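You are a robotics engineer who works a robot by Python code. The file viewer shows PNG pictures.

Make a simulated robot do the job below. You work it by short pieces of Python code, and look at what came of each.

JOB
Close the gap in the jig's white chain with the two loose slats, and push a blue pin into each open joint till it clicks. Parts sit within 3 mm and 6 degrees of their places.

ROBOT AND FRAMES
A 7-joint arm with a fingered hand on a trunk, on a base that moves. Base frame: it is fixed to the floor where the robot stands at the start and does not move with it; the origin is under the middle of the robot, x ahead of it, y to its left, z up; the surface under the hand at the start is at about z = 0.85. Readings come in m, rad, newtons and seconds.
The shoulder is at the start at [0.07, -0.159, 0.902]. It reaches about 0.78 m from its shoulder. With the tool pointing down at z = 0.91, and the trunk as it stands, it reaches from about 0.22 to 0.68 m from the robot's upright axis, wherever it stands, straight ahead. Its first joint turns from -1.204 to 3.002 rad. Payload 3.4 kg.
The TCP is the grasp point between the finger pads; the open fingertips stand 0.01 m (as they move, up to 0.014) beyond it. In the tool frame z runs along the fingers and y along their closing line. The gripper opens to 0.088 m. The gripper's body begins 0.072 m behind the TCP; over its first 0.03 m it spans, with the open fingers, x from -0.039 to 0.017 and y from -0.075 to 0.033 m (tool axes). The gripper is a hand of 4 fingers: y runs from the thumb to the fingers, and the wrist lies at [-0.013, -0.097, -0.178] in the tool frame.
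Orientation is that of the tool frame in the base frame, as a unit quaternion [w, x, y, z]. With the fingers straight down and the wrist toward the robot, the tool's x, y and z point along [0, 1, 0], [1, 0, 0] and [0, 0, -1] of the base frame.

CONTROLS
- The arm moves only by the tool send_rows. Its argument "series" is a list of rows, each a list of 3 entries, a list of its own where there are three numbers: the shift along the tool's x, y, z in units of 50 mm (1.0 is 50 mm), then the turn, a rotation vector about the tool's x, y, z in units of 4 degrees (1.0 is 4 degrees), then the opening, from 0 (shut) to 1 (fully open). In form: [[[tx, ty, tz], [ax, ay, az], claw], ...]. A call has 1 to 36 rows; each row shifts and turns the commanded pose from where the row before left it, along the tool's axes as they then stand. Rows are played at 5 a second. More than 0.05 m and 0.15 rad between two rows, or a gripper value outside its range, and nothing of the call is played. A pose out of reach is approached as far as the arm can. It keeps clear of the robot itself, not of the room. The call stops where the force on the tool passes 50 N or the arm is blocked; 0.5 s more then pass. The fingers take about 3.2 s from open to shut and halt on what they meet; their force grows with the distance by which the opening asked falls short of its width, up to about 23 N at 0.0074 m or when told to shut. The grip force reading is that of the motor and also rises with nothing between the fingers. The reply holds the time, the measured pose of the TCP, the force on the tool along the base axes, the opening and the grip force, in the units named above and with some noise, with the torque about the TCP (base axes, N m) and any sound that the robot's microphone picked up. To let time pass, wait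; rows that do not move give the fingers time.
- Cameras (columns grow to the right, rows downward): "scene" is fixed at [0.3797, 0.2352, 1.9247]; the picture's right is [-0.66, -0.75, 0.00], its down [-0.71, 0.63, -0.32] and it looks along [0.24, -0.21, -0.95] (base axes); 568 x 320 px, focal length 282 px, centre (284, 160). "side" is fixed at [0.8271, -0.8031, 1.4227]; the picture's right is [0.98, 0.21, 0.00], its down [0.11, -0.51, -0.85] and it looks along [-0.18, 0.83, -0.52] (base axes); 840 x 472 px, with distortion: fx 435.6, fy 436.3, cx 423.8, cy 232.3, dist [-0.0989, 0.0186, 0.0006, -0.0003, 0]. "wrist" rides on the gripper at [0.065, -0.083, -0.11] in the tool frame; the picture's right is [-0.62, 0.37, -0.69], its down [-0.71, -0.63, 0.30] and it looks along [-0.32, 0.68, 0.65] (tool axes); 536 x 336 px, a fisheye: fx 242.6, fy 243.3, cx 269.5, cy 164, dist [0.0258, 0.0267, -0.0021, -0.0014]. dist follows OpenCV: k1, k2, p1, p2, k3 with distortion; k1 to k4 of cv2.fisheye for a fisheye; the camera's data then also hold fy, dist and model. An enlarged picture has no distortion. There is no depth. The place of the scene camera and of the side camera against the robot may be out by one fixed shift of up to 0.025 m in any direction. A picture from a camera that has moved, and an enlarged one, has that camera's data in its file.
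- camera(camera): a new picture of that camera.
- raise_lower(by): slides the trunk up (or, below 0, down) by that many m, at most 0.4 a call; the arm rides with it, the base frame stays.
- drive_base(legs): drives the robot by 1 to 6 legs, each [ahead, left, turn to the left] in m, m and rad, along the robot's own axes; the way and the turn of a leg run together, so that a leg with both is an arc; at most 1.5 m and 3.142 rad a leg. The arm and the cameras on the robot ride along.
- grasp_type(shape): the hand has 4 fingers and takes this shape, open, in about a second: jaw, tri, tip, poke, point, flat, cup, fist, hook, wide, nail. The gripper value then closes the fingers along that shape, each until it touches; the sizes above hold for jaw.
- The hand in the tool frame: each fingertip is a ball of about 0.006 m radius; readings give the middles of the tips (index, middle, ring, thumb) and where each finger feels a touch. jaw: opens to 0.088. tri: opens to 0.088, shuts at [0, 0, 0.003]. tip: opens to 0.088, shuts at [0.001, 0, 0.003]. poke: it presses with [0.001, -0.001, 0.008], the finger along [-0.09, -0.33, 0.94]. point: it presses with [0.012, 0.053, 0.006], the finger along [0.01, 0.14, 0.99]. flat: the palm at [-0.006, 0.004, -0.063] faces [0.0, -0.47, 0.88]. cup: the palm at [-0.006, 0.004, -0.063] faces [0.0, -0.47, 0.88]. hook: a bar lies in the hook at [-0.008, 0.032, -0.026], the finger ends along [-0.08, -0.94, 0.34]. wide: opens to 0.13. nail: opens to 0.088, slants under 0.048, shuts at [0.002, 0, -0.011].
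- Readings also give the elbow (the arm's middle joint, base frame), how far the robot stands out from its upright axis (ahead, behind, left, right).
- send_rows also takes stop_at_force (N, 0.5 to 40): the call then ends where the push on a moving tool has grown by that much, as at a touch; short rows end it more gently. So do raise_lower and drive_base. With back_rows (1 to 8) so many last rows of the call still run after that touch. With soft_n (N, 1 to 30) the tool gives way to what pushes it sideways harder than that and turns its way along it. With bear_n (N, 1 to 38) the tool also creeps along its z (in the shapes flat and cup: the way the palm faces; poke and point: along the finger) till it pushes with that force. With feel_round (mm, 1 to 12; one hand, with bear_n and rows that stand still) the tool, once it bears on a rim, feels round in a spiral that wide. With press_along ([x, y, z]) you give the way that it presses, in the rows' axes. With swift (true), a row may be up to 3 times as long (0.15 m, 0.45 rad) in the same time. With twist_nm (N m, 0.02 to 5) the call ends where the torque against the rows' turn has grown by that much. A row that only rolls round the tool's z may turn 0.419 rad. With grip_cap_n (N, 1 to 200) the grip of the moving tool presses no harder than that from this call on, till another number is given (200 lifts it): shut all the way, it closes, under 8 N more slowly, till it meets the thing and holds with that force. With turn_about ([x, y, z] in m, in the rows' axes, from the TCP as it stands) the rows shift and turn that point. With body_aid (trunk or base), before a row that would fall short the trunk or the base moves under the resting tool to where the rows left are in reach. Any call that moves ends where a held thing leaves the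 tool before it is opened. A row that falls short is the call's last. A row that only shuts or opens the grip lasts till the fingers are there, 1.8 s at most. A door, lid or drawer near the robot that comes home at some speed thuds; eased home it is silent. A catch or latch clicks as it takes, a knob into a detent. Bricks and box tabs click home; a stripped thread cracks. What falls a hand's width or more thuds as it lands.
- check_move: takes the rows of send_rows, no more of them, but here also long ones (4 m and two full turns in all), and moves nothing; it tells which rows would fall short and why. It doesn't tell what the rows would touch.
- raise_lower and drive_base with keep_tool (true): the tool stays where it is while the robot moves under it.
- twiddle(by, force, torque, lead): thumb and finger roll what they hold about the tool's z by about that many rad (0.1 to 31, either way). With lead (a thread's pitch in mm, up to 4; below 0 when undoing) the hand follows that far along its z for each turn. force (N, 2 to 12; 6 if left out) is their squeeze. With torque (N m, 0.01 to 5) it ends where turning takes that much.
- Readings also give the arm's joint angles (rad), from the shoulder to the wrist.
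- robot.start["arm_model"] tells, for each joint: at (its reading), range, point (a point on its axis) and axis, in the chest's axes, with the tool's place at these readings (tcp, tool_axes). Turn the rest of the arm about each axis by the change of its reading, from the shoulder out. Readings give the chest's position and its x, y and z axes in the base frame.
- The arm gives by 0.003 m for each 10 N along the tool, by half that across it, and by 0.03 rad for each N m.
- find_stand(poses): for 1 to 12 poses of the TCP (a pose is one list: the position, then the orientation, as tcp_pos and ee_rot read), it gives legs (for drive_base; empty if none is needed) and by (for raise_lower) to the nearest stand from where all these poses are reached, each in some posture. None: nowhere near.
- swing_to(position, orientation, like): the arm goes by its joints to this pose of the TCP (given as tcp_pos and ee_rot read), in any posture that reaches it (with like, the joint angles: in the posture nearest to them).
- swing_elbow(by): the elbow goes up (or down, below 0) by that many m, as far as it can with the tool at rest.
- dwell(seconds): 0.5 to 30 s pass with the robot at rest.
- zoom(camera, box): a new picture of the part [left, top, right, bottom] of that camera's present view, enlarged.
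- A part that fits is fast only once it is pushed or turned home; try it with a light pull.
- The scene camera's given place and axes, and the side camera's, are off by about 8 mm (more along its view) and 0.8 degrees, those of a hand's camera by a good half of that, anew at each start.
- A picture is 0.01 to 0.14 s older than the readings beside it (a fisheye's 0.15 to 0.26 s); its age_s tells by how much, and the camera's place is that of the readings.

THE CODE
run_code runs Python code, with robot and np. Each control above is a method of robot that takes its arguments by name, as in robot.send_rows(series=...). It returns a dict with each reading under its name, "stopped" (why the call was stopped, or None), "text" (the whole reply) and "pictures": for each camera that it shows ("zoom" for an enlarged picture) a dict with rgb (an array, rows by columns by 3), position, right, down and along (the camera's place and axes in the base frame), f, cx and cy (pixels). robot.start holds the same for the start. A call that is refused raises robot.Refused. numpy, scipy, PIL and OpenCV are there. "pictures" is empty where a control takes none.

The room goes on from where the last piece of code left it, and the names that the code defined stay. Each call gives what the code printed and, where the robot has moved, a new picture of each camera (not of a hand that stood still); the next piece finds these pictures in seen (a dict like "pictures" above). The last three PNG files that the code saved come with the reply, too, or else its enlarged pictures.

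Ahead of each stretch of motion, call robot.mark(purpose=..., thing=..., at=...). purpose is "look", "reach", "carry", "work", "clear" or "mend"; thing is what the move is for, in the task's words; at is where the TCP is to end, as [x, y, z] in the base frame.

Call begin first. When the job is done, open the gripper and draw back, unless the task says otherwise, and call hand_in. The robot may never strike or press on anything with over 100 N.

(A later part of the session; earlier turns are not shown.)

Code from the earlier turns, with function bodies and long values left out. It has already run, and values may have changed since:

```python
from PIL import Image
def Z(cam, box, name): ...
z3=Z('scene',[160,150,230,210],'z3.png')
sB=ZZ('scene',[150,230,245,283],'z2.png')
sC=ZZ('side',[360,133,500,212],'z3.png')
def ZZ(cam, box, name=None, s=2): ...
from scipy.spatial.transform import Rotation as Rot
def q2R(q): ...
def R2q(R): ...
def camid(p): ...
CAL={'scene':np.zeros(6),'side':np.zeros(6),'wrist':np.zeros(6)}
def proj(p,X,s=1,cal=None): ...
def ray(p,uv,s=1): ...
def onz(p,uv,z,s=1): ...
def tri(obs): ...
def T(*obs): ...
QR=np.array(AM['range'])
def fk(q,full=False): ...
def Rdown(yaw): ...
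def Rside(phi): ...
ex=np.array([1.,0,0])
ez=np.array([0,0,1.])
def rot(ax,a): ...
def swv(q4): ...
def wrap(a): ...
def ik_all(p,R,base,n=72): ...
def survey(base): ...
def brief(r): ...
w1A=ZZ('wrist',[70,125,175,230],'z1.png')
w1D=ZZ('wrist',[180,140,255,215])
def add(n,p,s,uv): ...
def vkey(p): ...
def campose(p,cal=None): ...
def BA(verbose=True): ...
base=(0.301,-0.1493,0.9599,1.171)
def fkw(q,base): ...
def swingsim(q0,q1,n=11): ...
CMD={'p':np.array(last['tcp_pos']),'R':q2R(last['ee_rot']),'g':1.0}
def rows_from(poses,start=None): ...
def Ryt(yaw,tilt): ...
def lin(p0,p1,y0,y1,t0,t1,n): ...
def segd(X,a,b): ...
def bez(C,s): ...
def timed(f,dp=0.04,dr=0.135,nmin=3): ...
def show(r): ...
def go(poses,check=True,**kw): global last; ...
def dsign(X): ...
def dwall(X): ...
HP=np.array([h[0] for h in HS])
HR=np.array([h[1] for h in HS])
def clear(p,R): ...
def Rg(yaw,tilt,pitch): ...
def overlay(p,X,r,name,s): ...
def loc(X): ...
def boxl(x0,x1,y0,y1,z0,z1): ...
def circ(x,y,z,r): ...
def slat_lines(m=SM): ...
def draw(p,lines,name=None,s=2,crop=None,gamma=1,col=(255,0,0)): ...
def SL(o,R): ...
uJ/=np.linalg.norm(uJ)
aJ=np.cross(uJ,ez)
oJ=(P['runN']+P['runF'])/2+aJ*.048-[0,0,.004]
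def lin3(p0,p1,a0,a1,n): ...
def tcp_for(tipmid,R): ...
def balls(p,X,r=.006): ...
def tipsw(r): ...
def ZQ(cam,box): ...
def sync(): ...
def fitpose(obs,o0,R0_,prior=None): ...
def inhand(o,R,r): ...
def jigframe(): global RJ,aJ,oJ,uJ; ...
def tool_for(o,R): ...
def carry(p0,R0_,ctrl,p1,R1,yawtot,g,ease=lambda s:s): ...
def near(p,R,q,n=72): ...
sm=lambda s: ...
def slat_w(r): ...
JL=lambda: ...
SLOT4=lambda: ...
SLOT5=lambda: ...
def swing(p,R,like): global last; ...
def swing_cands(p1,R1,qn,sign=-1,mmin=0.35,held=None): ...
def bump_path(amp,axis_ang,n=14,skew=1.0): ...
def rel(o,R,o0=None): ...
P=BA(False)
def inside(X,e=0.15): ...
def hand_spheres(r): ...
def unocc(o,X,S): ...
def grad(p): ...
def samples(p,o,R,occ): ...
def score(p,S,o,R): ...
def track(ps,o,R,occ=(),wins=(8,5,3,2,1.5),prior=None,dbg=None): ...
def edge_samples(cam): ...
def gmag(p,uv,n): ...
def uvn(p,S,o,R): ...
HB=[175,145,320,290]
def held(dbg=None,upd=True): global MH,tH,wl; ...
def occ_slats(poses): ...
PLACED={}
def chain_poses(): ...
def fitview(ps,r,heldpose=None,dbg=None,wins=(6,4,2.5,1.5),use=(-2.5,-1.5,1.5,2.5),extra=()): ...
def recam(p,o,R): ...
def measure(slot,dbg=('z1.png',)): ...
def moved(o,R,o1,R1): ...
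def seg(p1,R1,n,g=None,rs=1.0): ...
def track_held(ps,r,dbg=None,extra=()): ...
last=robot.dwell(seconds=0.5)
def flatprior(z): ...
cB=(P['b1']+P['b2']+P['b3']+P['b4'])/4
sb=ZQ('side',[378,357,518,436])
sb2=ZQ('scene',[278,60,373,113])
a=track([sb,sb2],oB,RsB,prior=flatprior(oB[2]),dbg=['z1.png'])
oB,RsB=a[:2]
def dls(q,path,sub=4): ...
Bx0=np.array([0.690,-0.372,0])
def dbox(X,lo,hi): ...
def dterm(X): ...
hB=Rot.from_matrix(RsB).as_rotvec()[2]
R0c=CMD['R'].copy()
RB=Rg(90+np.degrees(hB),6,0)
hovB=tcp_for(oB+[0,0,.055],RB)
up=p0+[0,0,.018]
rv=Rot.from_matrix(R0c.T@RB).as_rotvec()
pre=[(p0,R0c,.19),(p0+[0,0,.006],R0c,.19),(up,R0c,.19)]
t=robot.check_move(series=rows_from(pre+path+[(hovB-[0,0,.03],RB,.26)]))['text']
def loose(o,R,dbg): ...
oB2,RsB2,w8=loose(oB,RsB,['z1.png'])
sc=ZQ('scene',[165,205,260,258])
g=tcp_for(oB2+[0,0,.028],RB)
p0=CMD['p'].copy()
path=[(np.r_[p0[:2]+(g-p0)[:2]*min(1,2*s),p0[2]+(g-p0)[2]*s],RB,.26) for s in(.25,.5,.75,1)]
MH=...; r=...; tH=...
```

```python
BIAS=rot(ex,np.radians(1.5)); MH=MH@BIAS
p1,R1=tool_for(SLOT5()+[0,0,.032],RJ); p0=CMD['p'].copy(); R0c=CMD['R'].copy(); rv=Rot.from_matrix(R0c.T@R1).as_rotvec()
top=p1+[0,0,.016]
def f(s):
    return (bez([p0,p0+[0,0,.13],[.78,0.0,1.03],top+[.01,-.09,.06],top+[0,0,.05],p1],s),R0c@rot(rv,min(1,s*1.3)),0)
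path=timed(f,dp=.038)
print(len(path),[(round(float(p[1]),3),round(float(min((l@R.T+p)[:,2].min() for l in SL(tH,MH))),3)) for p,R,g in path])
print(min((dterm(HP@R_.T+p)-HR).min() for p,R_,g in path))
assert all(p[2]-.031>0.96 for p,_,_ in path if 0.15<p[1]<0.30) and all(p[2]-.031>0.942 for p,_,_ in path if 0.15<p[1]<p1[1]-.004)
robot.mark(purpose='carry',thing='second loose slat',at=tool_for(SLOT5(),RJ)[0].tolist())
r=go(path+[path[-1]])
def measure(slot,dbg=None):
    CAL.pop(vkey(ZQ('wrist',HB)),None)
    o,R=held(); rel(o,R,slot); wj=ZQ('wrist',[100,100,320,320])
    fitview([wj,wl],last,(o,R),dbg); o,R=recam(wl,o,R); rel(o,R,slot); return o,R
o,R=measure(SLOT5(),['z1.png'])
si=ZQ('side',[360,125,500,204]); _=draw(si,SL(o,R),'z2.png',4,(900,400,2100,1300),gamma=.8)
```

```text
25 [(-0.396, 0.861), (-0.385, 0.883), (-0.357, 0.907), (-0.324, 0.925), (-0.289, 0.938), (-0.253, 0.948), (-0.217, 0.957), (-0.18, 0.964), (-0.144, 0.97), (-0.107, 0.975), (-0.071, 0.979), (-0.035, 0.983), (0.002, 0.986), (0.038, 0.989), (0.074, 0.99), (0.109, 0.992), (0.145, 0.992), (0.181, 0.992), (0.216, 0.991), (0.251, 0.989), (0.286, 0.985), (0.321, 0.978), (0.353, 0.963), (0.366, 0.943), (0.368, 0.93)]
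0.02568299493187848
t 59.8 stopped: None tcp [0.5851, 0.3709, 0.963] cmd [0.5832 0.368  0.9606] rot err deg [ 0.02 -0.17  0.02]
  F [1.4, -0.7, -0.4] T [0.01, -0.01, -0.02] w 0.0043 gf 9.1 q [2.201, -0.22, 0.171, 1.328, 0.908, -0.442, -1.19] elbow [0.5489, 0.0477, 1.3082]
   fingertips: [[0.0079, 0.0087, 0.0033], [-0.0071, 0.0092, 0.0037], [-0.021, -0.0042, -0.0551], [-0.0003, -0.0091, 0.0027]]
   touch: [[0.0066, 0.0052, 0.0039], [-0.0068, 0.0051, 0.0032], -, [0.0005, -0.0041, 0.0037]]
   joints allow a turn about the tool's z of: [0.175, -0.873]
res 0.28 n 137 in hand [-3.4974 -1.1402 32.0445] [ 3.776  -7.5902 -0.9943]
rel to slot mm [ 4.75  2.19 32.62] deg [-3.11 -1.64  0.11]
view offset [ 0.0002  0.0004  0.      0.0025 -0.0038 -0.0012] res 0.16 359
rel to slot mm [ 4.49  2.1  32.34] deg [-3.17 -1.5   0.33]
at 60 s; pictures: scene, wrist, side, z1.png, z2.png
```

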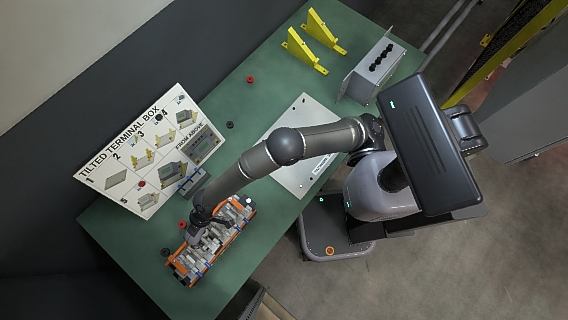

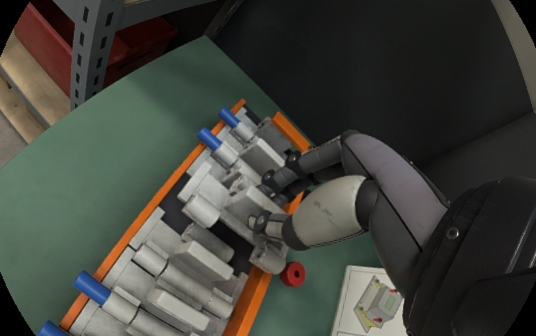

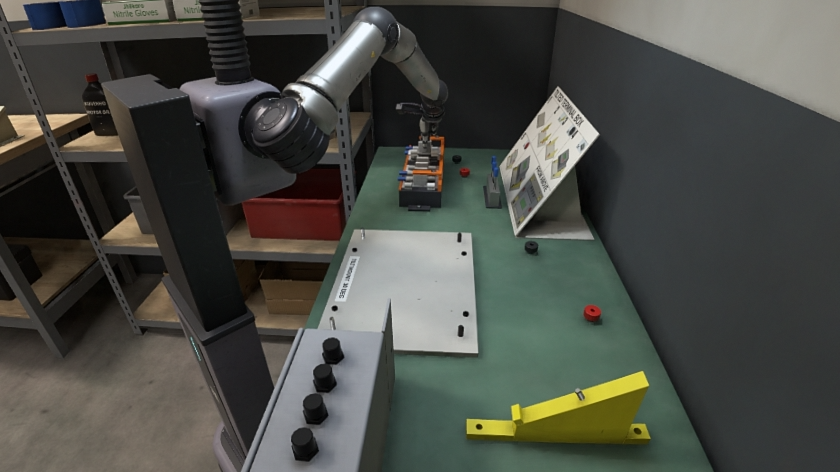

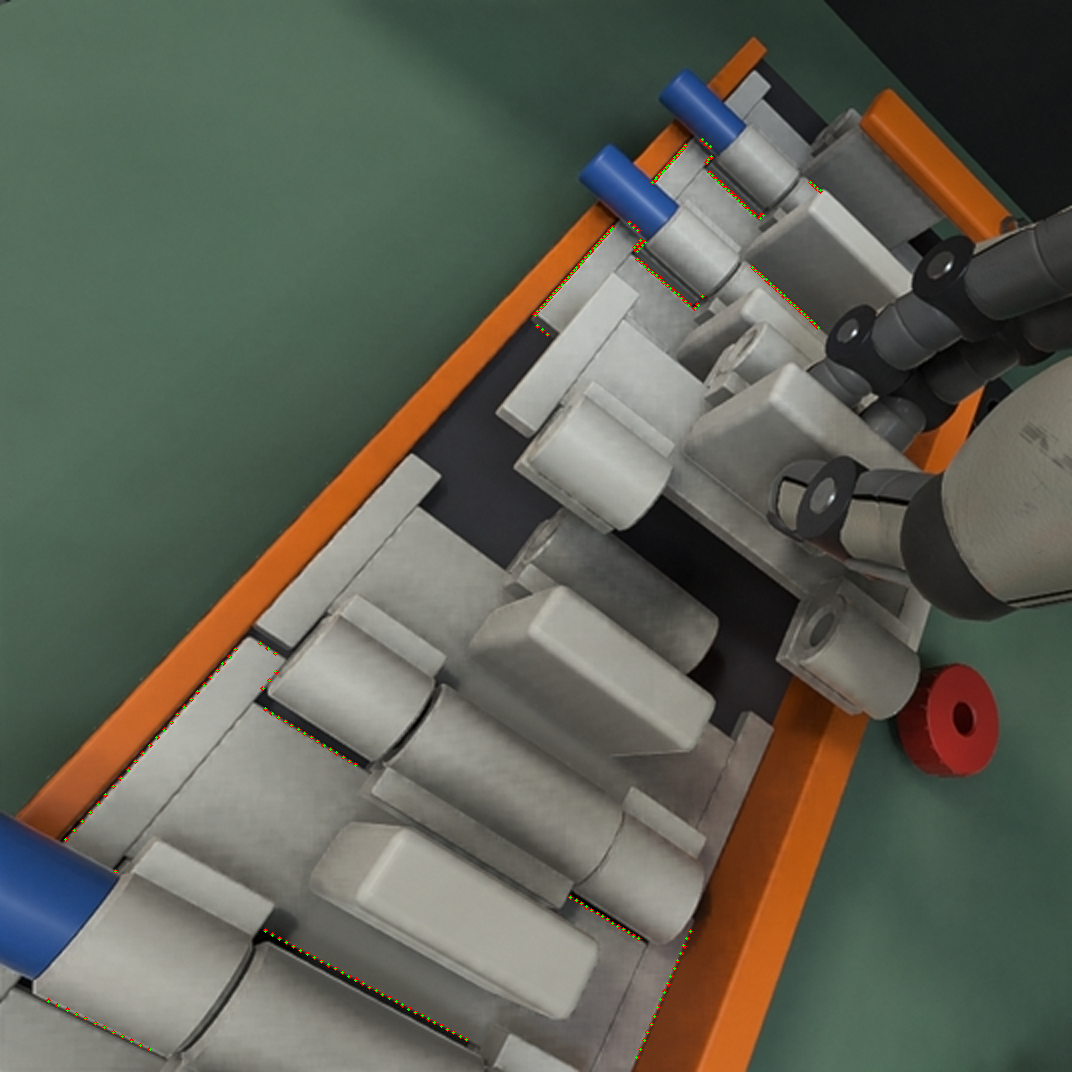

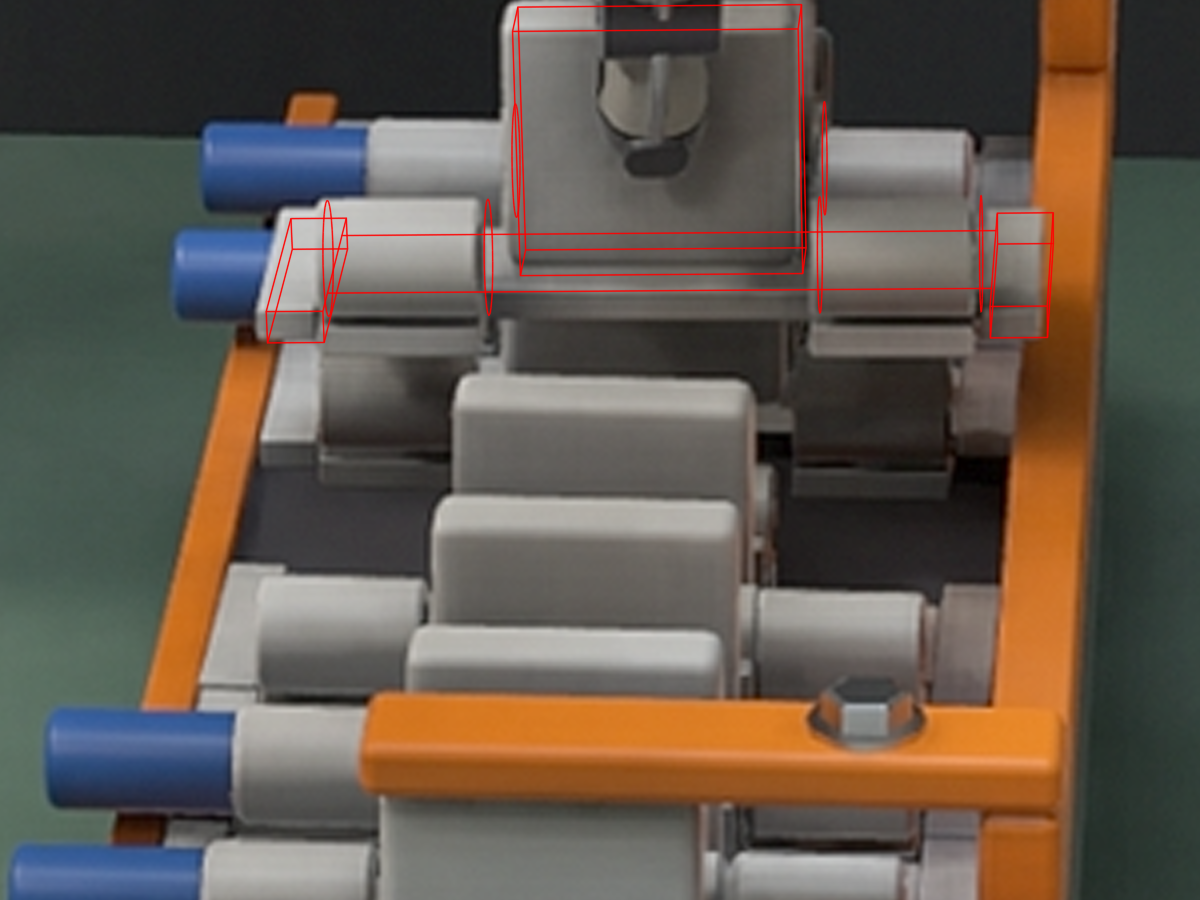

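```python
def measure3(slot,dbg=None):
    o,R=measure(slot); si=ZQ('side',[360,125,500,204]); sc=ZQ('scene',[165,205,260,258]); H=hand_spheres(last)
    occ=[lambda c,X:unocc(c,X,H),occ_slats([v for k,v in chain_poses().items() if k<2])]
    a=track([wl,si,si,si,sc,sc,sc],o,R,occ,wins=(6,4,2.5,1.5)); print('3 cams',a[2:]); rel(a[0],a[1],slot)
    if dbg:
        A=draw(si,SL(a[0],a[1]),None,3,(750,300,1550,900),gamma=.8); B=draw(sc,SL(a[0],a[1]),None,3,(500,250,1100,850))
        Image.fromarray(np.hstack([A,B])).save(dbg)
    return a[0],a[1]
o,R=measure3(SLOT5(),'z1.png')
p1,R1=moved(o,R,SLOT5()+RJ@[-.0007,0,.0205],RJ@rot(np.radians([-.6,0,0]),1)); p0=CMD['p'].copy()
path=[(np.r_[p0[:2]+(p1-p0)[:2]*a_,p0[2]+(p1-p0)[2]*b_],R_,0) for (a_,b_),(_,R_,_) in zip(((.5,.15),(1,.35),(1,.65),(1,1),(1,1)),seg(p1,R1,5,rs=2.5))]
r=go(path,stop_at_force=3)
o,R=measure3(SLOT5(),'z2.png')
```

```text
res 0.28 n 137 in hand [-3.4982 -1.1393 32.0483] [ 3.7863 -7.609  -0.9826]
rel to slot mm [ 4.75  2.19 32.62] deg [-3.12 -1.66  0.09]
view offset [ 0.0002  0.0004  0.      0.0025 -0.0038 -0.0012] res 0.16 359
rel to slot mm [ 4.49  2.1  32.34] deg [-3.18 -1.52  0.32]
3 cams (np.float64(0.1929308265087339), 735)
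rel to slot mm [ 3.36  1.65 33.19] deg [-1.98 -0.33  1.4 ]
t 61.2 stopped: None tcp [0.582, 0.3678, 0.9492] cmd [0.5797 0.365  0.948 ] rot err deg [ 0.06 -0.02 -0.14]
  F [-0.5, 0.5, 0.0] T [0.0, 0.0, 0.0] w 0.0043 gf 9.8 q [2.182, -0.169, 0.232, 1.377, 0.935, -0.349, -1.26] elbow [0.5642, 0.0449, 1.3057]
   fingertips: [[0.0079, 0.0087, 0.0033], [-0.0071, 0.0092, 0.0037], [-0.021, -0.0042, -0.0551], [-0.0003, -0.0091, 0.0027]]
   touch: [[0.0069, 0.0054, 0.004], [-0.0063, 0.0046, 0.0025], -, [-0.0003, -0.0052, 0.003]]
   joints allow a turn about the tool's z of: [0.175, -1.047]
res 0.20 n 139 in hand [-3.1023 -2.1904 30.7686] [ 4.0554 -7.465  -1.2605]
rel to slot mm [ 0.65 -0.67 20.09] deg [-1.94 -1.01 -1.18]
view offset [-0.0002 -0.0012 -0.0009  0.0001 -0.0031 -0.0011] res 0.18 363
rel to slot mm [-0.88 -0.75 20.75] deg [-2.07 -0.94 -1.06]
3 cams (np.float64(0.2638818660240654), 699)
rel to slot mm [-0.91 -0.65 20.69] deg [ 0.19 -0.46 -0.61]
at 61 s; pictures: scene, wrist, side, z1.png, z2.png
```

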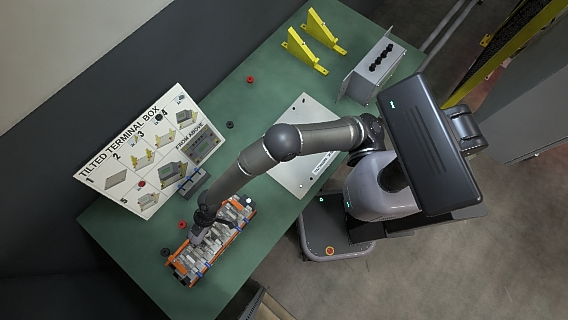

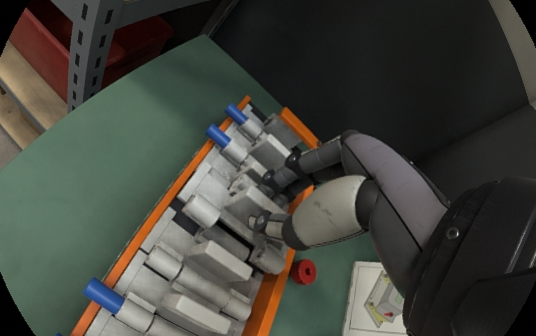

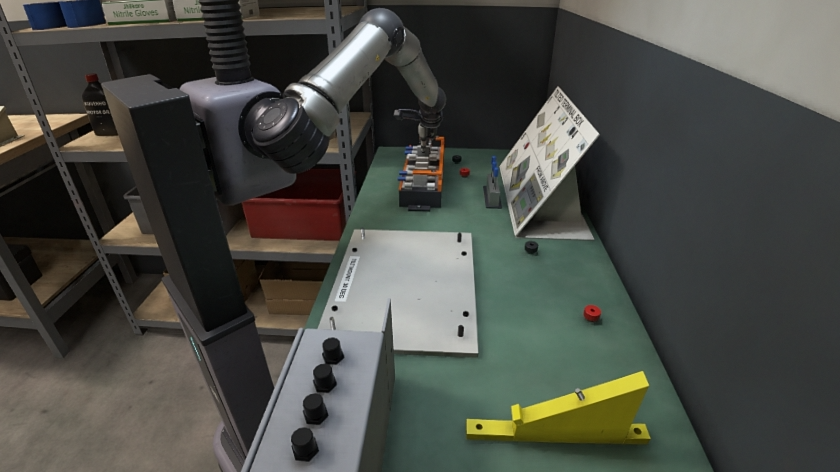

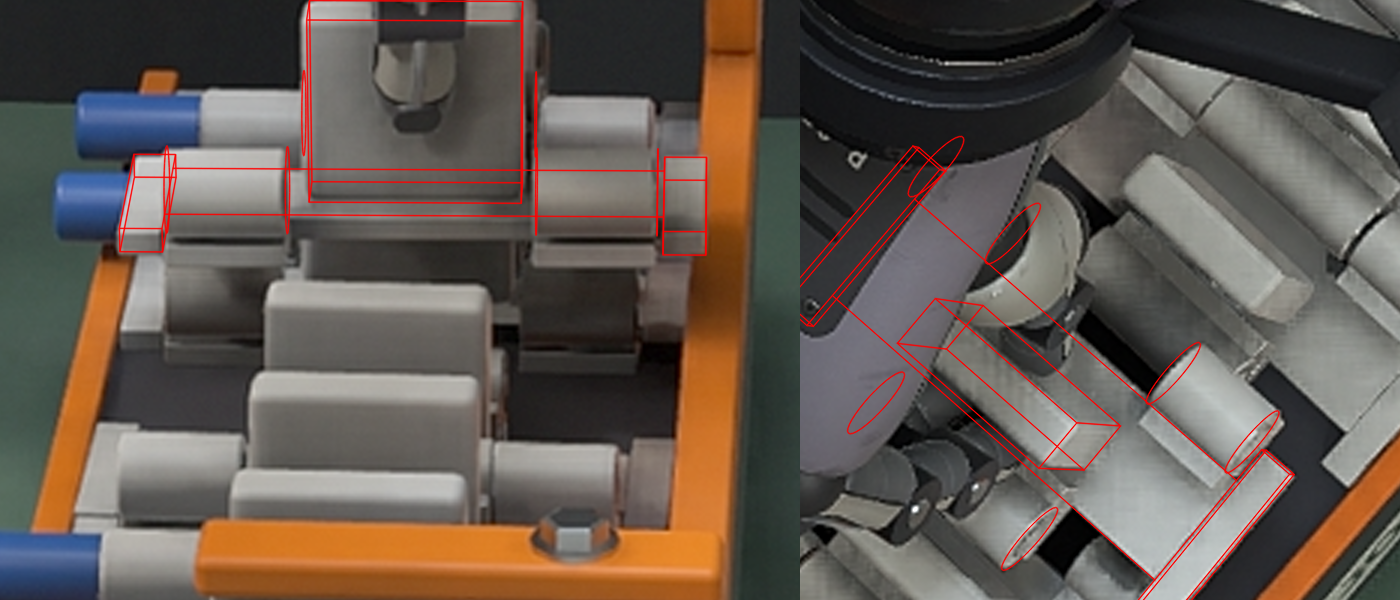

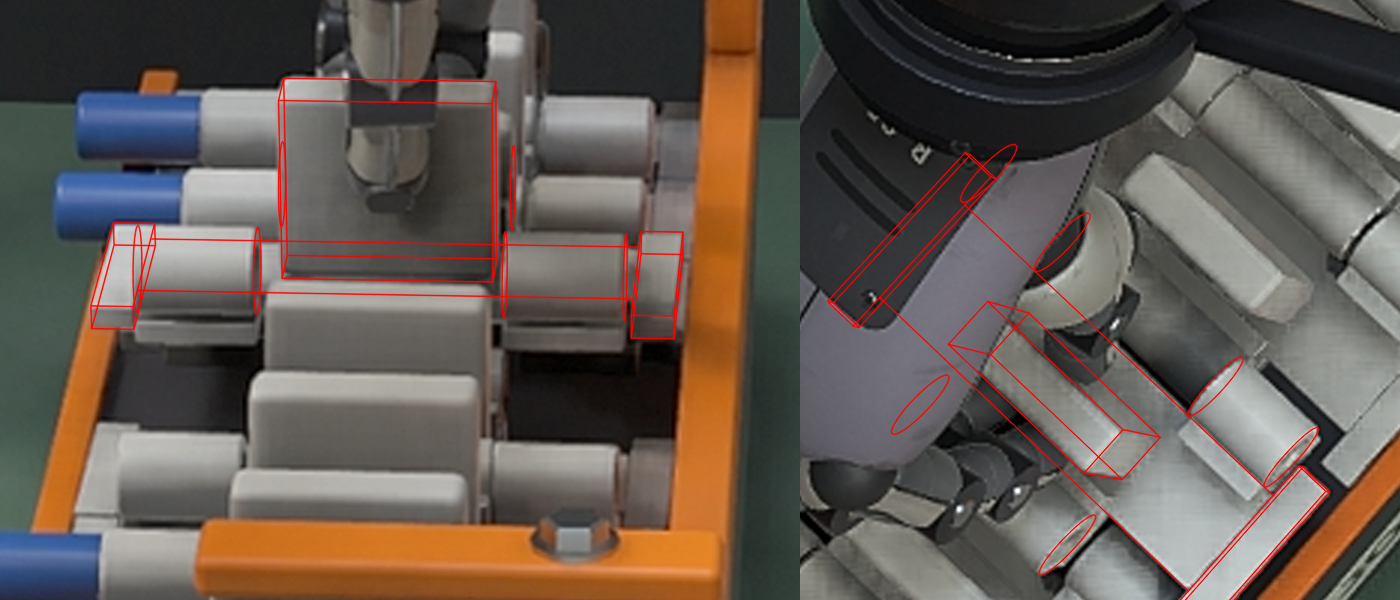

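```python
p1,R1=moved(o,R,SLOT5()+RJ@[-.0001,0,.020],RJ@rot(np.radians([0,0,-.2]),1))
r=go([(p1,R1,0)]+[(p1-[0,0,z],R1,0) for z in(.002,.005,.009,.013,.013)],stop_at_force=3)
o,R=measure3(SLOT5(),'z1.png')
```

```text
t 62.9 stopped: None tcp [0.5845, 0.3686, 0.9358] cmd [0.5806 0.3659 0.9343] rot err deg [-0.02 -0.24 -0.19]
  F [-0.6, -0.7, -0.4] T [0.0, 0.01, 0.0] w 0.0043 gf 10.4 q [2.136, -0.162, 0.236, 1.347, 0.929, -0.347, -1.271] elbow [0.5664, 0.0497, 1.2915]
   fingertips: [[0.0079, 0.0087, 0.0033], [-0.0071, 0.0092, 0.0037], [-0.021, -0.0042, -0.0551], [-0.0003, -0.0091, 0.0027]]
   touch: [[0.0065, 0.005, 0.0044], [-0.0065, 0.0045, 0.0025], -, [-0.0005, -0.0043, 0.0026]]
   joints allow a turn about the tool's z of: [0.175, -1.047]
res 0.14 n 93 in hand [-0.9253 -1.6657 32.6718] [ 3.7693 -7.1246 -1.6412]
rel to slot mm [0.75 0.25 5.08] deg [-1.93 -0.44 -0.44]
view offset [ 0.0005 -0.0005 -0.0013  0.0003  0.0001 -0.0004] res 0.14 307
rel to slot mm [ 0.46 -0.06  6.51] deg [-1.91 -0.46 -0.41]
3 cams (np.float64(0.24932849101124888), 631)
rel to slot mm [0.33 0.04 6.7 ] deg [-1.16 -0.01 -0.21]
at 63 s; pictures: scene, wrist, side, z1.png
```

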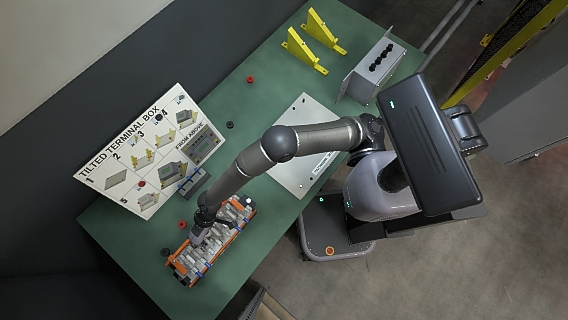

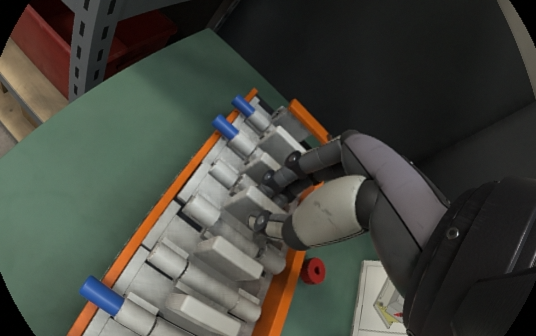

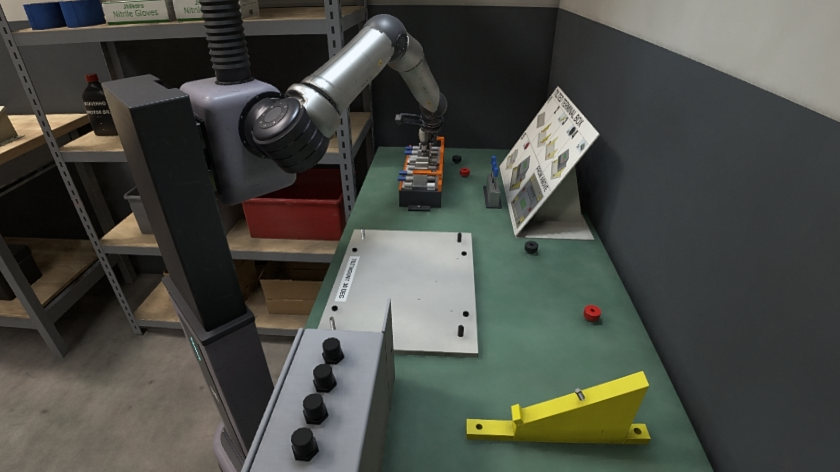

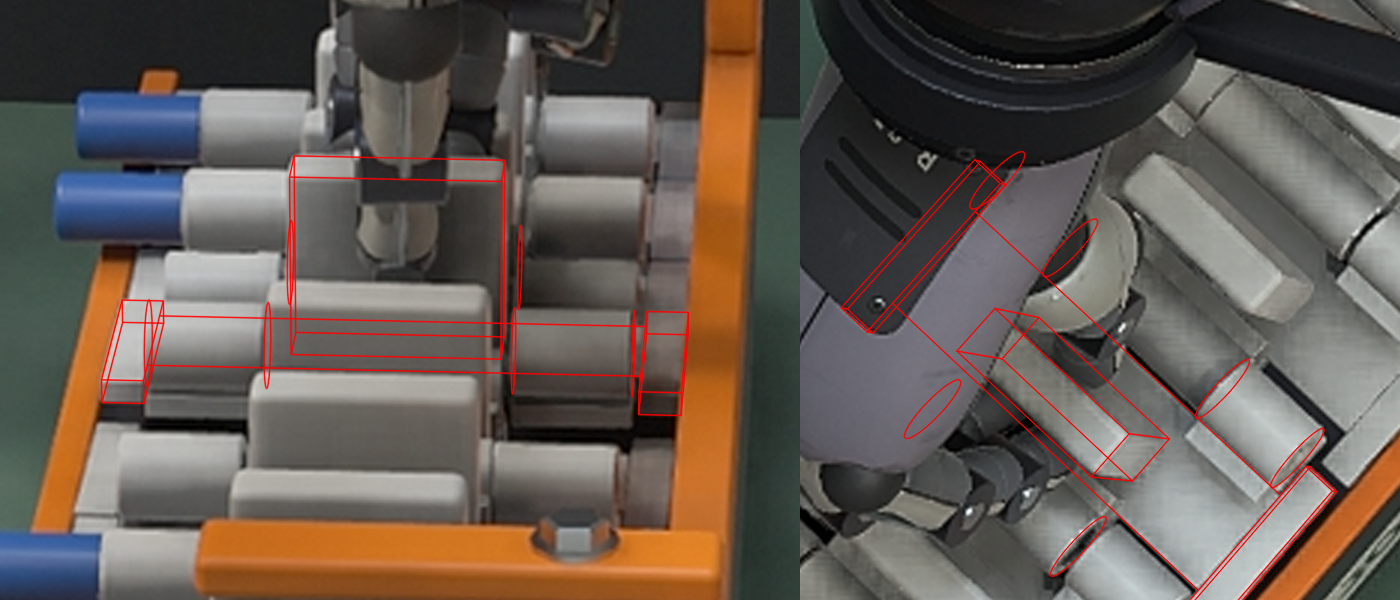

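```python
p1=CMD['p']-aJ*.0002; R1=CMD['R']
r=go([(p1-[0,0,z],R1,0) for z in(.002,.004,.006,.0073,.0073)],stop_at_force=3)
o,R=measure3(SLOT5(),'z1.png'); _=draw(wl,[],'z2.png',1.5)
```

```text
t 64.3 stopped: None tcp [0.5828, 0.3689, 0.9291] cmd [0.5804 0.3659 0.927 ] rot err deg [-0.02 -0.13 -0.19]
  F [-1.1, 0.2, 0.9] T [-0.02, 0.01, 0.0] w 0.0047 gf 10.1 q [2.117, -0.154, 0.244, 1.342, 0.927, -0.333, -1.286] elbow [0.5715, 0.0507, 1.2905]
   fingertips: [[0.0079, 0.0087, 0.0033], [-0.0087, 0.0089, 0.003], [-0.021, -0.0042, -0.0551], [-0.0003, -0.0091, 0.0027]]
   touch: [[0.0068, 0.0056, 0.0041], [-0.008, 0.005, 0.0028], -, [-0.0011, -0.0047, 0.0039]]
   joints allow a turn about the tool's z of: [0.349, -1.047]
res 0.16 n 91 in hand [-3.7372 -2.0536 31.1749] [ 3.0806 -7.1491 -0.7558]
rel to slot mm [ 2.    0.26 -0.48] deg [-1.28 -0.35 -1.36]
view offset [-0.0008 -0.0012 -0.0005  0.0004 -0.0024 -0.0027] res 0.16 297
rel to slot mm [ 0.25  0.27 -0.36] deg [-1.4  -0.36 -1.18]
3 cams (np.float64(0.35907028587088646), 470)
rel to slot mm [0.16 0.18 0.21] deg [-0.98  0.33 -0.77]
at 64 s; pictures: scene, wrist, side, z1.png, z2.png
```

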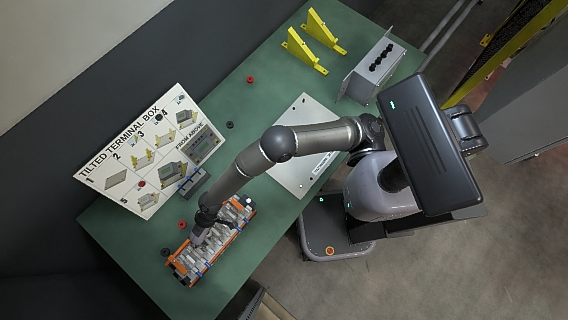

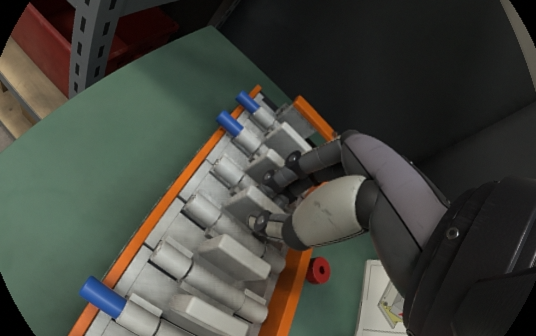

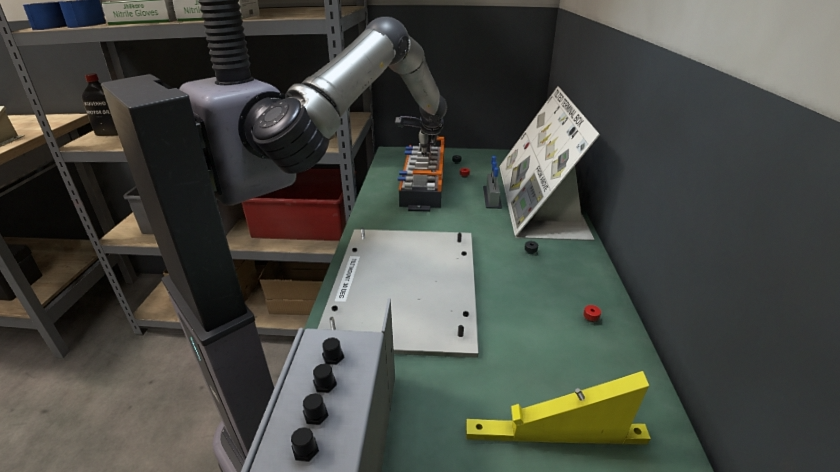

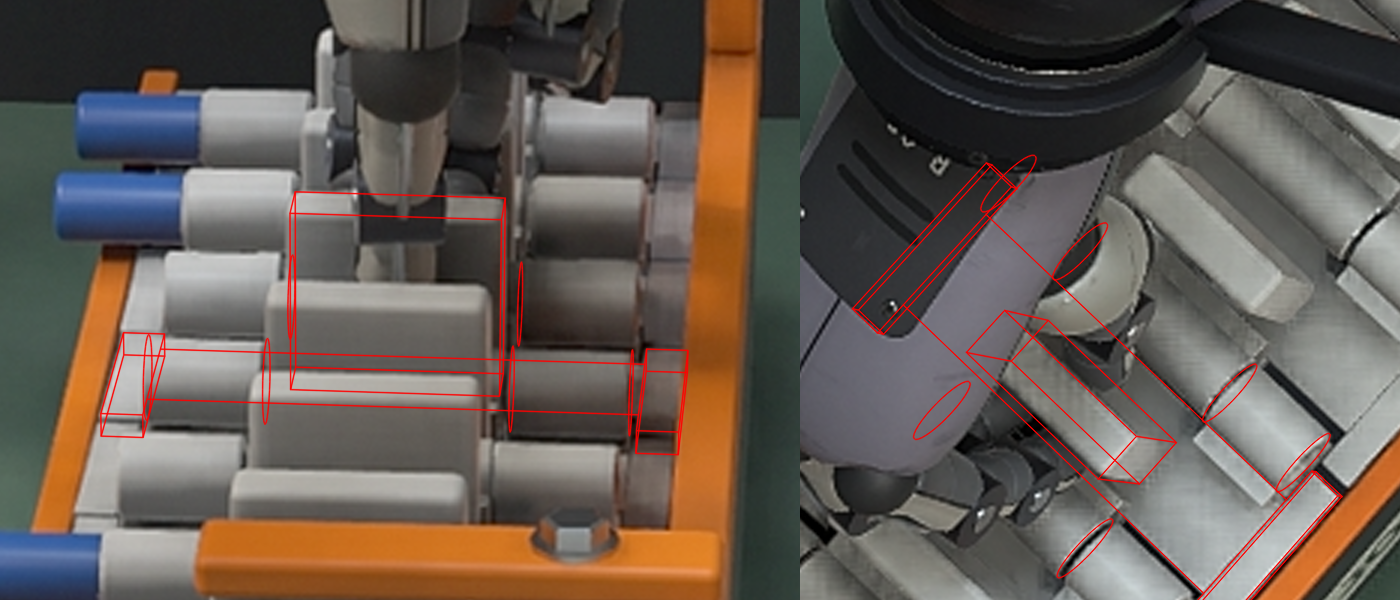

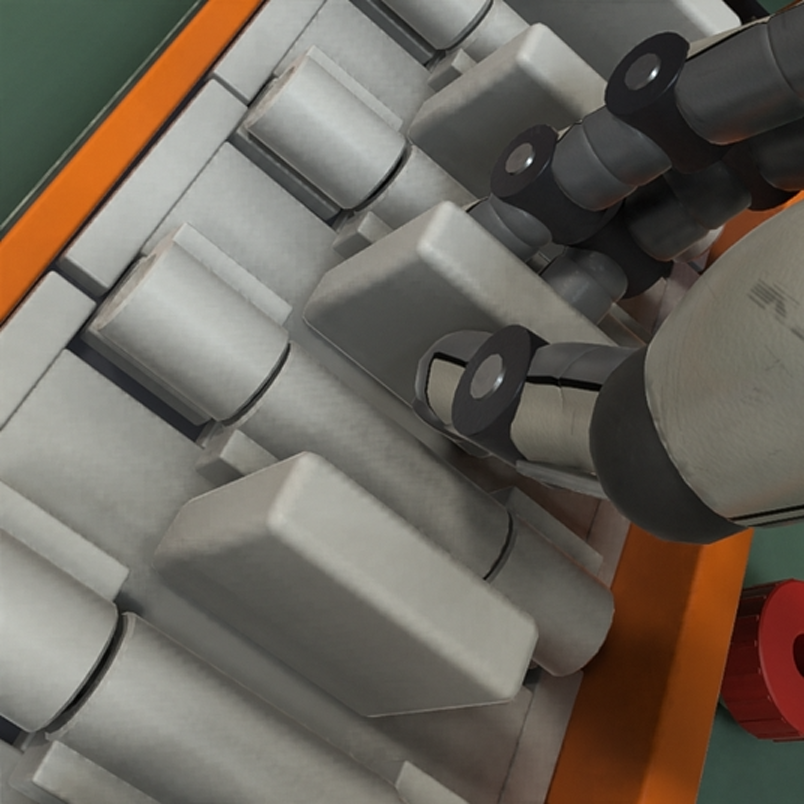

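```python
PLACED[0.5]=(SLOT5()+RJ@[.0002,.0002,0],RJ@rot(ez,np.radians(-.8)))
zc=oJ[2]+.011
for p,uv in ((w1A,(207,341)),(w1A,(346,351)),(w1A,(190,524)),(w1A,(333,527)),(sB,(621,558)),(sB,(566,508)),(sC,(474,483)),(sC,(566,485))): print((onz(p,uv,zc,2)-oJ)@RJ*1000)
def pin_lines(top,d,Lh=.025,rh=.006,Ls=.078,rs=.003,p=None):
    e1=np.cross(d,campose(p)[0]-top); e1/=np.linalg.norm(e1); e2=np.cross(d,e1); A=np.linspace(0,2*np.pi,33)
    c=lambda t,r:np.array([top+d*t+r*(np.cos(a)*e1+np.sin(a)*e2) for a in A])
    return [c(0,rh),c(Lh,rh),c(Lh+Ls,rs)]+[np.array([top+s*e1*rh,top+s*e1*rh+d*Lh]) for s in(1,-1)]+[np.array([top+s*e1*rs+d*Lh,top+s*e1*rs+d*(Lh+Ls)]) for s in(1,-1)]
holes=[tri([(w1D,2,a),(sC,2,b),(z3,1,c)]) for a,b,c in (((467,747),(1610,677),(311,127)),((443,501),(1594,600),(270,169)),((421,266),(1580,528),(229,212)))]
print(holes,[P['pin%d'%i] for i in(1,2,3)])
PD=[(h-P['pin%d'%(i+1)])/np.linalg.norm(h-P['pin%d'%(i+1)]) for i,h in enumerate(holes)]; print(PD)
sp=ZQ('side',[430,140,570,219])
draw(w1D,sum([pin_lines(P['pin%d'%(i+1)],PD[i],p=w1D) for i in range(3)],[]),'z1.png',2,(200,50,800,900))
draw(sp,sum([pin_lines(P['pin%d'%(i+1)],PD[i],p=sp) for i in range(1)],[]),'z2.png',3,(850,200,1450,1300))
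FS=[(np.array([x,y,z]),.009) for x in(.01,-.01) for y,z in((.018,.003),(.034,-.008),(.043,-.03),(.03,-.05))]+[(np.array([-.03,.03,-.035]),.009),(np.array([-.025,.005,-.028]),.009),(np.array([0,-.018,.003]),.008),(np.array([0,-.028,-.012]),.009),(np.array([0,-.032,-.04]),.011)]
HP2=np.vstack([HP,[f[0] for f in FS]]); HR2=np.r_[HR,[f[1] for f in FS]]
def djig(X):
    Y=(X-oJ)@RJ; b=lambda lo,hi:np.linalg.norm(np.maximum(np.maximum(np.array(lo)-Y,Y-np.array(hi)),0),axis=1)
    return np.minimum.reduce([b((-.056,-.165,-.05),(.06,.165,.022)),b((-.02,-.145,0),(.02,.145,.036)),b((-.02,-.145,0),(.06,-.12,.05)),b((-.02,.12,0),(.06,.145,.05))])
for ph in (90,98.6,105,112,120):
    out=[]
    for i in range(3):
        R=Rside(ph); X=HP2@R.T+P['pin%d'%(i+1)]-[0,0,.011]; out.append(np.round([(dsign(X)-HR2).min()*1000,(djig(X)-HR2).min()*1000,(X[:,2]-HR2).min()*1000]).tolist())
    print(ph,out)
```

```text
[-61.9274 -75.823   11.    ]
[-40.4799 -75.5689  11.    ]
[ -61.9008 -113.9431   11.    ]
[ -40.6009 -113.8916   11.    ]
[-61.8813 114.1737  11.    ]
[-41.0323 114.7619  11.    ]
[-62.6298 -74.8002  11.    ]
[-40.8879 -74.7671  11.    ]
[array([0.8015, 0.2479, 0.8938]), array([0.7952, 0.2874, 0.894 ]), array([0.789 , 0.3267, 0.8942])] [array([0.8011, 0.2476, 0.9546]), array([0.794 , 0.2861, 0.9547]), array([0.7892, 0.327 , 0.9544])]
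[array([ 0.0054,  0.0043, -1.    ]), array([ 0.021 ,  0.0219, -0.9995]), array([-0.0024, -0.0051, -1.    ])]
90 [[34.0, 65.0, 891.0], [35.0, 36.0, 891.0], [33.0, 8.0, 891.0]]
98.6 [[29.0, 83.0, 891.0], [30.0, 57.0, 891.0], [29.0, 34.0, 891.0]]
105 [[27.0, 96.0, 891.0], [28.0, 73.0, 891.0], [26.0, 53.0, 891.0]]
112 [[24.0, 106.0, 891.0], [25.0, 88.0, 891.0], [24.0, 73.0, 891.0]]
120 [[18.0, 109.0, 891.0], [19.0, 105.0, 891.0], [18.0, 94.0, 891.0]]
at 64 s; pictures: z1.png, z2.png
```

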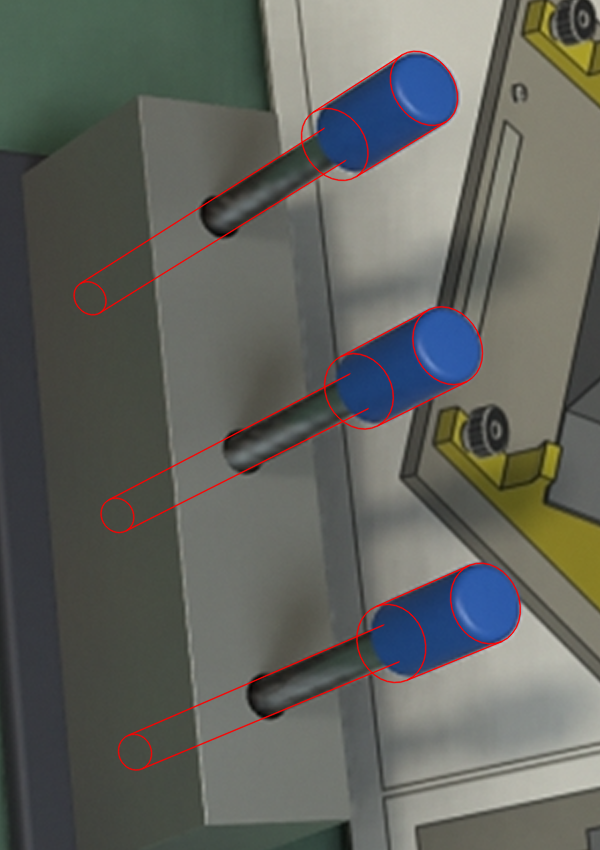

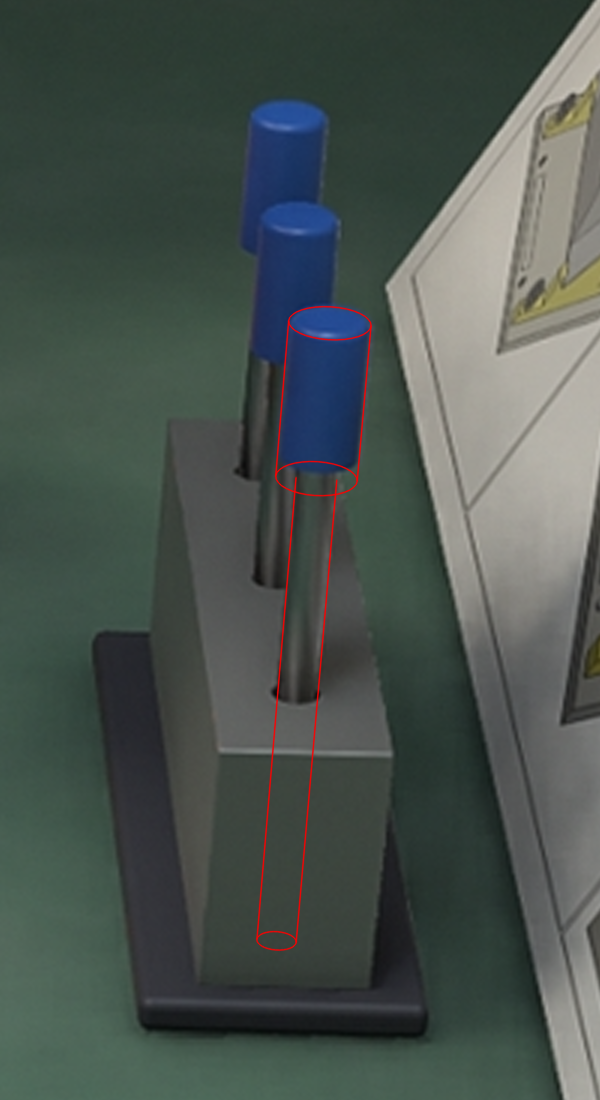

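```python
RP=Rside(105); yawJ=np.degrees(np.arctan2(uJ[1],uJ[0])); RI=Rdown(yawJ)
GP=np.array([-0.0003,0,0.0037])
def grasp_pin(i): return P['pin%d'%i]-[0,0,.011]-RP@GP
def hole(k,a=-.040): return oJ+RJ@[a,k*.0381,.011]
def slerp(Ra,Rb,s): return Ra@rot(Rot.from_matrix(Ra.T@Rb).as_rotvec(),float(np.clip(s,0,1)))
def to_pin(p0,R0_,i,g0,g1=.33):
    pre=grasp_pin(i)-RP[:,2]*.022
    return lambda s:(bez([p0,p0+[0,0,.09],pre+[-.04,-.06,.09],pre-RP[:,2]*.05,pre],s),slerp(R0_,RP,(s-.05)/.8),g0+(g1-g0)*np.clip(3*s-.5,0,1))
def to_hole(p0,R0_,p1,R1):
    return lambda s:(bez([p0,p0+[0,0,.10],[p1[0]+.02,p1[1]-.02,1.09],p1+[-.01,0,.07],p1],s),slerp(R0_,R1,(s-.03)/.72),0)
def coarse(f,n): return [f(s) for s in np.linspace(0,1,n+1)[1:]]
up=CMD['p']+[0,0,.018]; R0c=CMD['R'].copy()
def ins0(k): return hole(k,-.040-.078-.011-.012)-RI@GP
for k in (1,-1):
    lift=grasp_pin(1)+[0,0,.05]
    path=[(up,R0c,.2)]+coarse(to_pin(up,R0c,1,.2),14)+[(grasp_pin(1),RP,.3),(lift,RP,0)]+coarse(to_hole(lift,RP,ins0(k),RI),14)+[(ins0(k)+aJ*.09,RI,0)]
    print(robot.check_move(series=rows_from(path))['text'])
for (p,R_,g),q in zip(path,dls(last['joint angles'],path)):
    pts=fkw(q,base)[2]; X=HP2@R_.T+p
    print(np.round(p,3),np.round(q,2),np.round(pts[3],2),np.round([(dsign(X)-HR2).min()*1000,(djig(X)-HR2).min()*1000,(X[:,2]-HR2).min()*1000]))
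```

```text
every row is in reach
fingertips at the last pose, as now bent (base frame): [[0.522, 0.389, 0.91], [0.537, 0.391, 0.911], [0.551, 0.38, 0.969], [0.532, 0.372, 0.912]]
would fall short: row 29, 30, 31 (row 29: the arm would meet the robot's body; short by 0.012 m and 0.0 rad; another posture of the arm reaches the last pose; with body_aid the robot looks for a place from which the rows are in reach)
fingertips at the last pose, as now bent (base frame): [[0.533, 0.313, 0.91], [0.548, 0.315, 0.911], [0.563, 0.304, 0.969], [0.543, 0.296, 0.912]]
[0.58  0.366 0.945] [ 2.16 -0.16  0.24  1.36  0.93 -0.36 -1.26] [0.57 0.05 1.3 ] [231.  -2. 932.]
[0.586 0.36  0.968] [ 2.22 -0.11  0.26  1.42  0.94 -0.36 -1.27] [0.57 0.03 1.32] [237.  21. 955.]
[0.6   0.346 0.985] [ 2.24  0.11  0.37  1.55  1.01 -0.26 -1.39] [ 0.62 -0.    1.32] [230.  38. 972.]
[0.62  0.325 0.997] [ 2.21  0.38  0.51  1.67  1.06 -0.14 -1.54] [ 0.68 -0.05  1.31] [216.  49. 983.]
[0.645 0.301 1.005] [ 2.12  0.67  0.66  1.76  1.06 -0.04 -1.66] [ 0.72 -0.1   1.27] [197.  60. 990.]
[0.672 0.277 1.007] [ 1.98  0.92  0.84  1.83  1.02  0.01 -1.72] [ 0.74 -0.16  1.23] [174.  49. 992.]
[0.699 0.254 1.006] [ 1.77  1.12  1.06  1.86  0.98  0.01 -1.73] [ 0.75 -0.2   1.19] [149.  49. 990.]
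[0.725 0.233 1.   ] [ 1.4   1.25  1.42  1.87  0.96 -0.01 -1.73] [ 0.75 -0.24  1.15] [124.  58. 986.]
[0.749 0.216 0.993] [ 0.88  1.28  1.93  1.85  1.03 -0.04 -1.8 ] [ 0.73 -0.26  1.11] [ 99.  72. 976.]
[0.77  0.205 0.983] [ 0.47  1.24  2.34  1.82  1.18 -0.08 -1.94] [ 0.72 -0.27  1.08] [ 77.  87. 959.]
[0.787 0.198 0.972] [ 0.23  1.13  2.57  1.79  1.34 -0.11 -2.08] [ 0.7  -0.28  1.05] [ 58. 101. 938.]
[0.799 0.197 0.962] [ 0.19  1.08  2.57  1.76  1.62 -0.21 -2.27] [ 0.7  -0.28  1.03] [ 43. 109. 917.]
[0.806 0.201 0.953] [ 0.19  1.01  2.57  1.73  1.77 -0.3  -2.36] [ 0.69 -0.27  1.02] [ 33. 111. 900.]
[0.809 0.21  0.946] [ 0.22  0.97  2.55  1.68  1.72 -0.28 -2.33] [ 0.69 -0.26  1.01] [ 26. 111. 894.]
[0.808 0.223 0.944] [ 0.26  0.92  2.54  1.65  1.74 -0.27 -2.38] [ 0.68 -0.25  1.  ] [ 24. 110. 891.]
[0.802 0.244 0.944] [ 0.32  0.87  2.5   1.61  1.83 -0.26 -2.5 ] [ 0.68 -0.23  0.99] [ 26.  99. 891.]
[0.802 0.244 0.994] [ 0.45  1.01  2.39  1.74  2.24 -0.33 -2.76] [ 0.71 -0.24  1.03] [ 52. 112. 941.]
[0.793 0.245 1.019] [ 0.58  1.1   2.28  1.8   2.39 -0.3  -2.89] [ 0.72 -0.24  1.06] [ 72. 118. 972.]
[0.768 0.247 1.038] [ 0.86  1.21  2.01  1.87  2.54 -0.25 -3.  ] [ 0.74 -0.24  1.1 ] [ 101.  113. 1004.]
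[0.734 0.25  1.051] [ 1.43  1.24  1.43  1.95  2.62 -0.25 -3.  ] [ 0.75 -0.24  1.15] [ 137.  105. 1029.]
[0.693 0.254 1.058] [ 2.02  1.13  0.83  2.03  2.62 -0.28 -3.  ] [ 0.75 -0.21  1.21] [ 177.   97. 1044.]
[0.649 0.258 1.06 ] [ 2.3   0.91  0.56  2.09  2.62 -0.32 -3.  ] [ 0.73 -0.18  1.27] [ 218.   97. 1044.]
[0.605 0.263 1.056] [ 2.42  0.69  0.47  2.13  2.67 -0.33 -3.  ] [ 0.7  -0.14  1.32] [ 256.   94. 1040.]
[0.565 0.268 1.047] [ 2.49  0.46  0.45  2.14  2.72 -0.31 -3.  ] [ 0.66 -0.1   1.36] [ 291.   90. 1032.]
[0.529 0.273 1.034] [ 2.53  0.25  0.47  2.11  2.76 -0.25 -3.  ] [ 0.62 -0.07  1.38] [ 321.   94. 1019.]
[0.499 0.277 1.018] [ 2.56  0.06  0.5   2.06  2.78 -0.17 -3.  ] [ 0.57 -0.04  1.39] [ 344.   90. 1004.]
[0.477 0.281 0.999] [ 2.56 -0.11  0.53  1.98  2.76 -0.07 -3.  ] [ 0.53 -0.02  1.39] [360.  82. 987.]
[0.461 0.285 0.978] [ 2.54 -0.22  0.53  1.92  2.76 -0.04 -3.  ] [0.51 0.   1.38] [368.  76. 966.]
[0.452 0.287 0.956] [ 2.5  -0.29  0.52  1.91  2.78 -0.1  -2.99] [0.5  0.02 1.37] [367.  72. 944.]
[0.449 0.289 0.934] [ 2.45 -0.35  0.49  1.89  2.8  -0.15 -2.98] [0.49 0.03 1.35] [362.  65. 922.]
[0.45  0.29  0.913] [ 2.39 -0.38  0.45  1.86  2.8  -0.19 -2.98] [0.49 0.04 1.34] [355.  53. 901.]
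[0.539 0.303 0.913] [ 2.24 -0.08  0.4   1.75  2.51 -0.07 -3.  ] [0.58 0.03 1.32] [269.  -9. 901.]
at 64 s; pictures: scene, wrist, side
```

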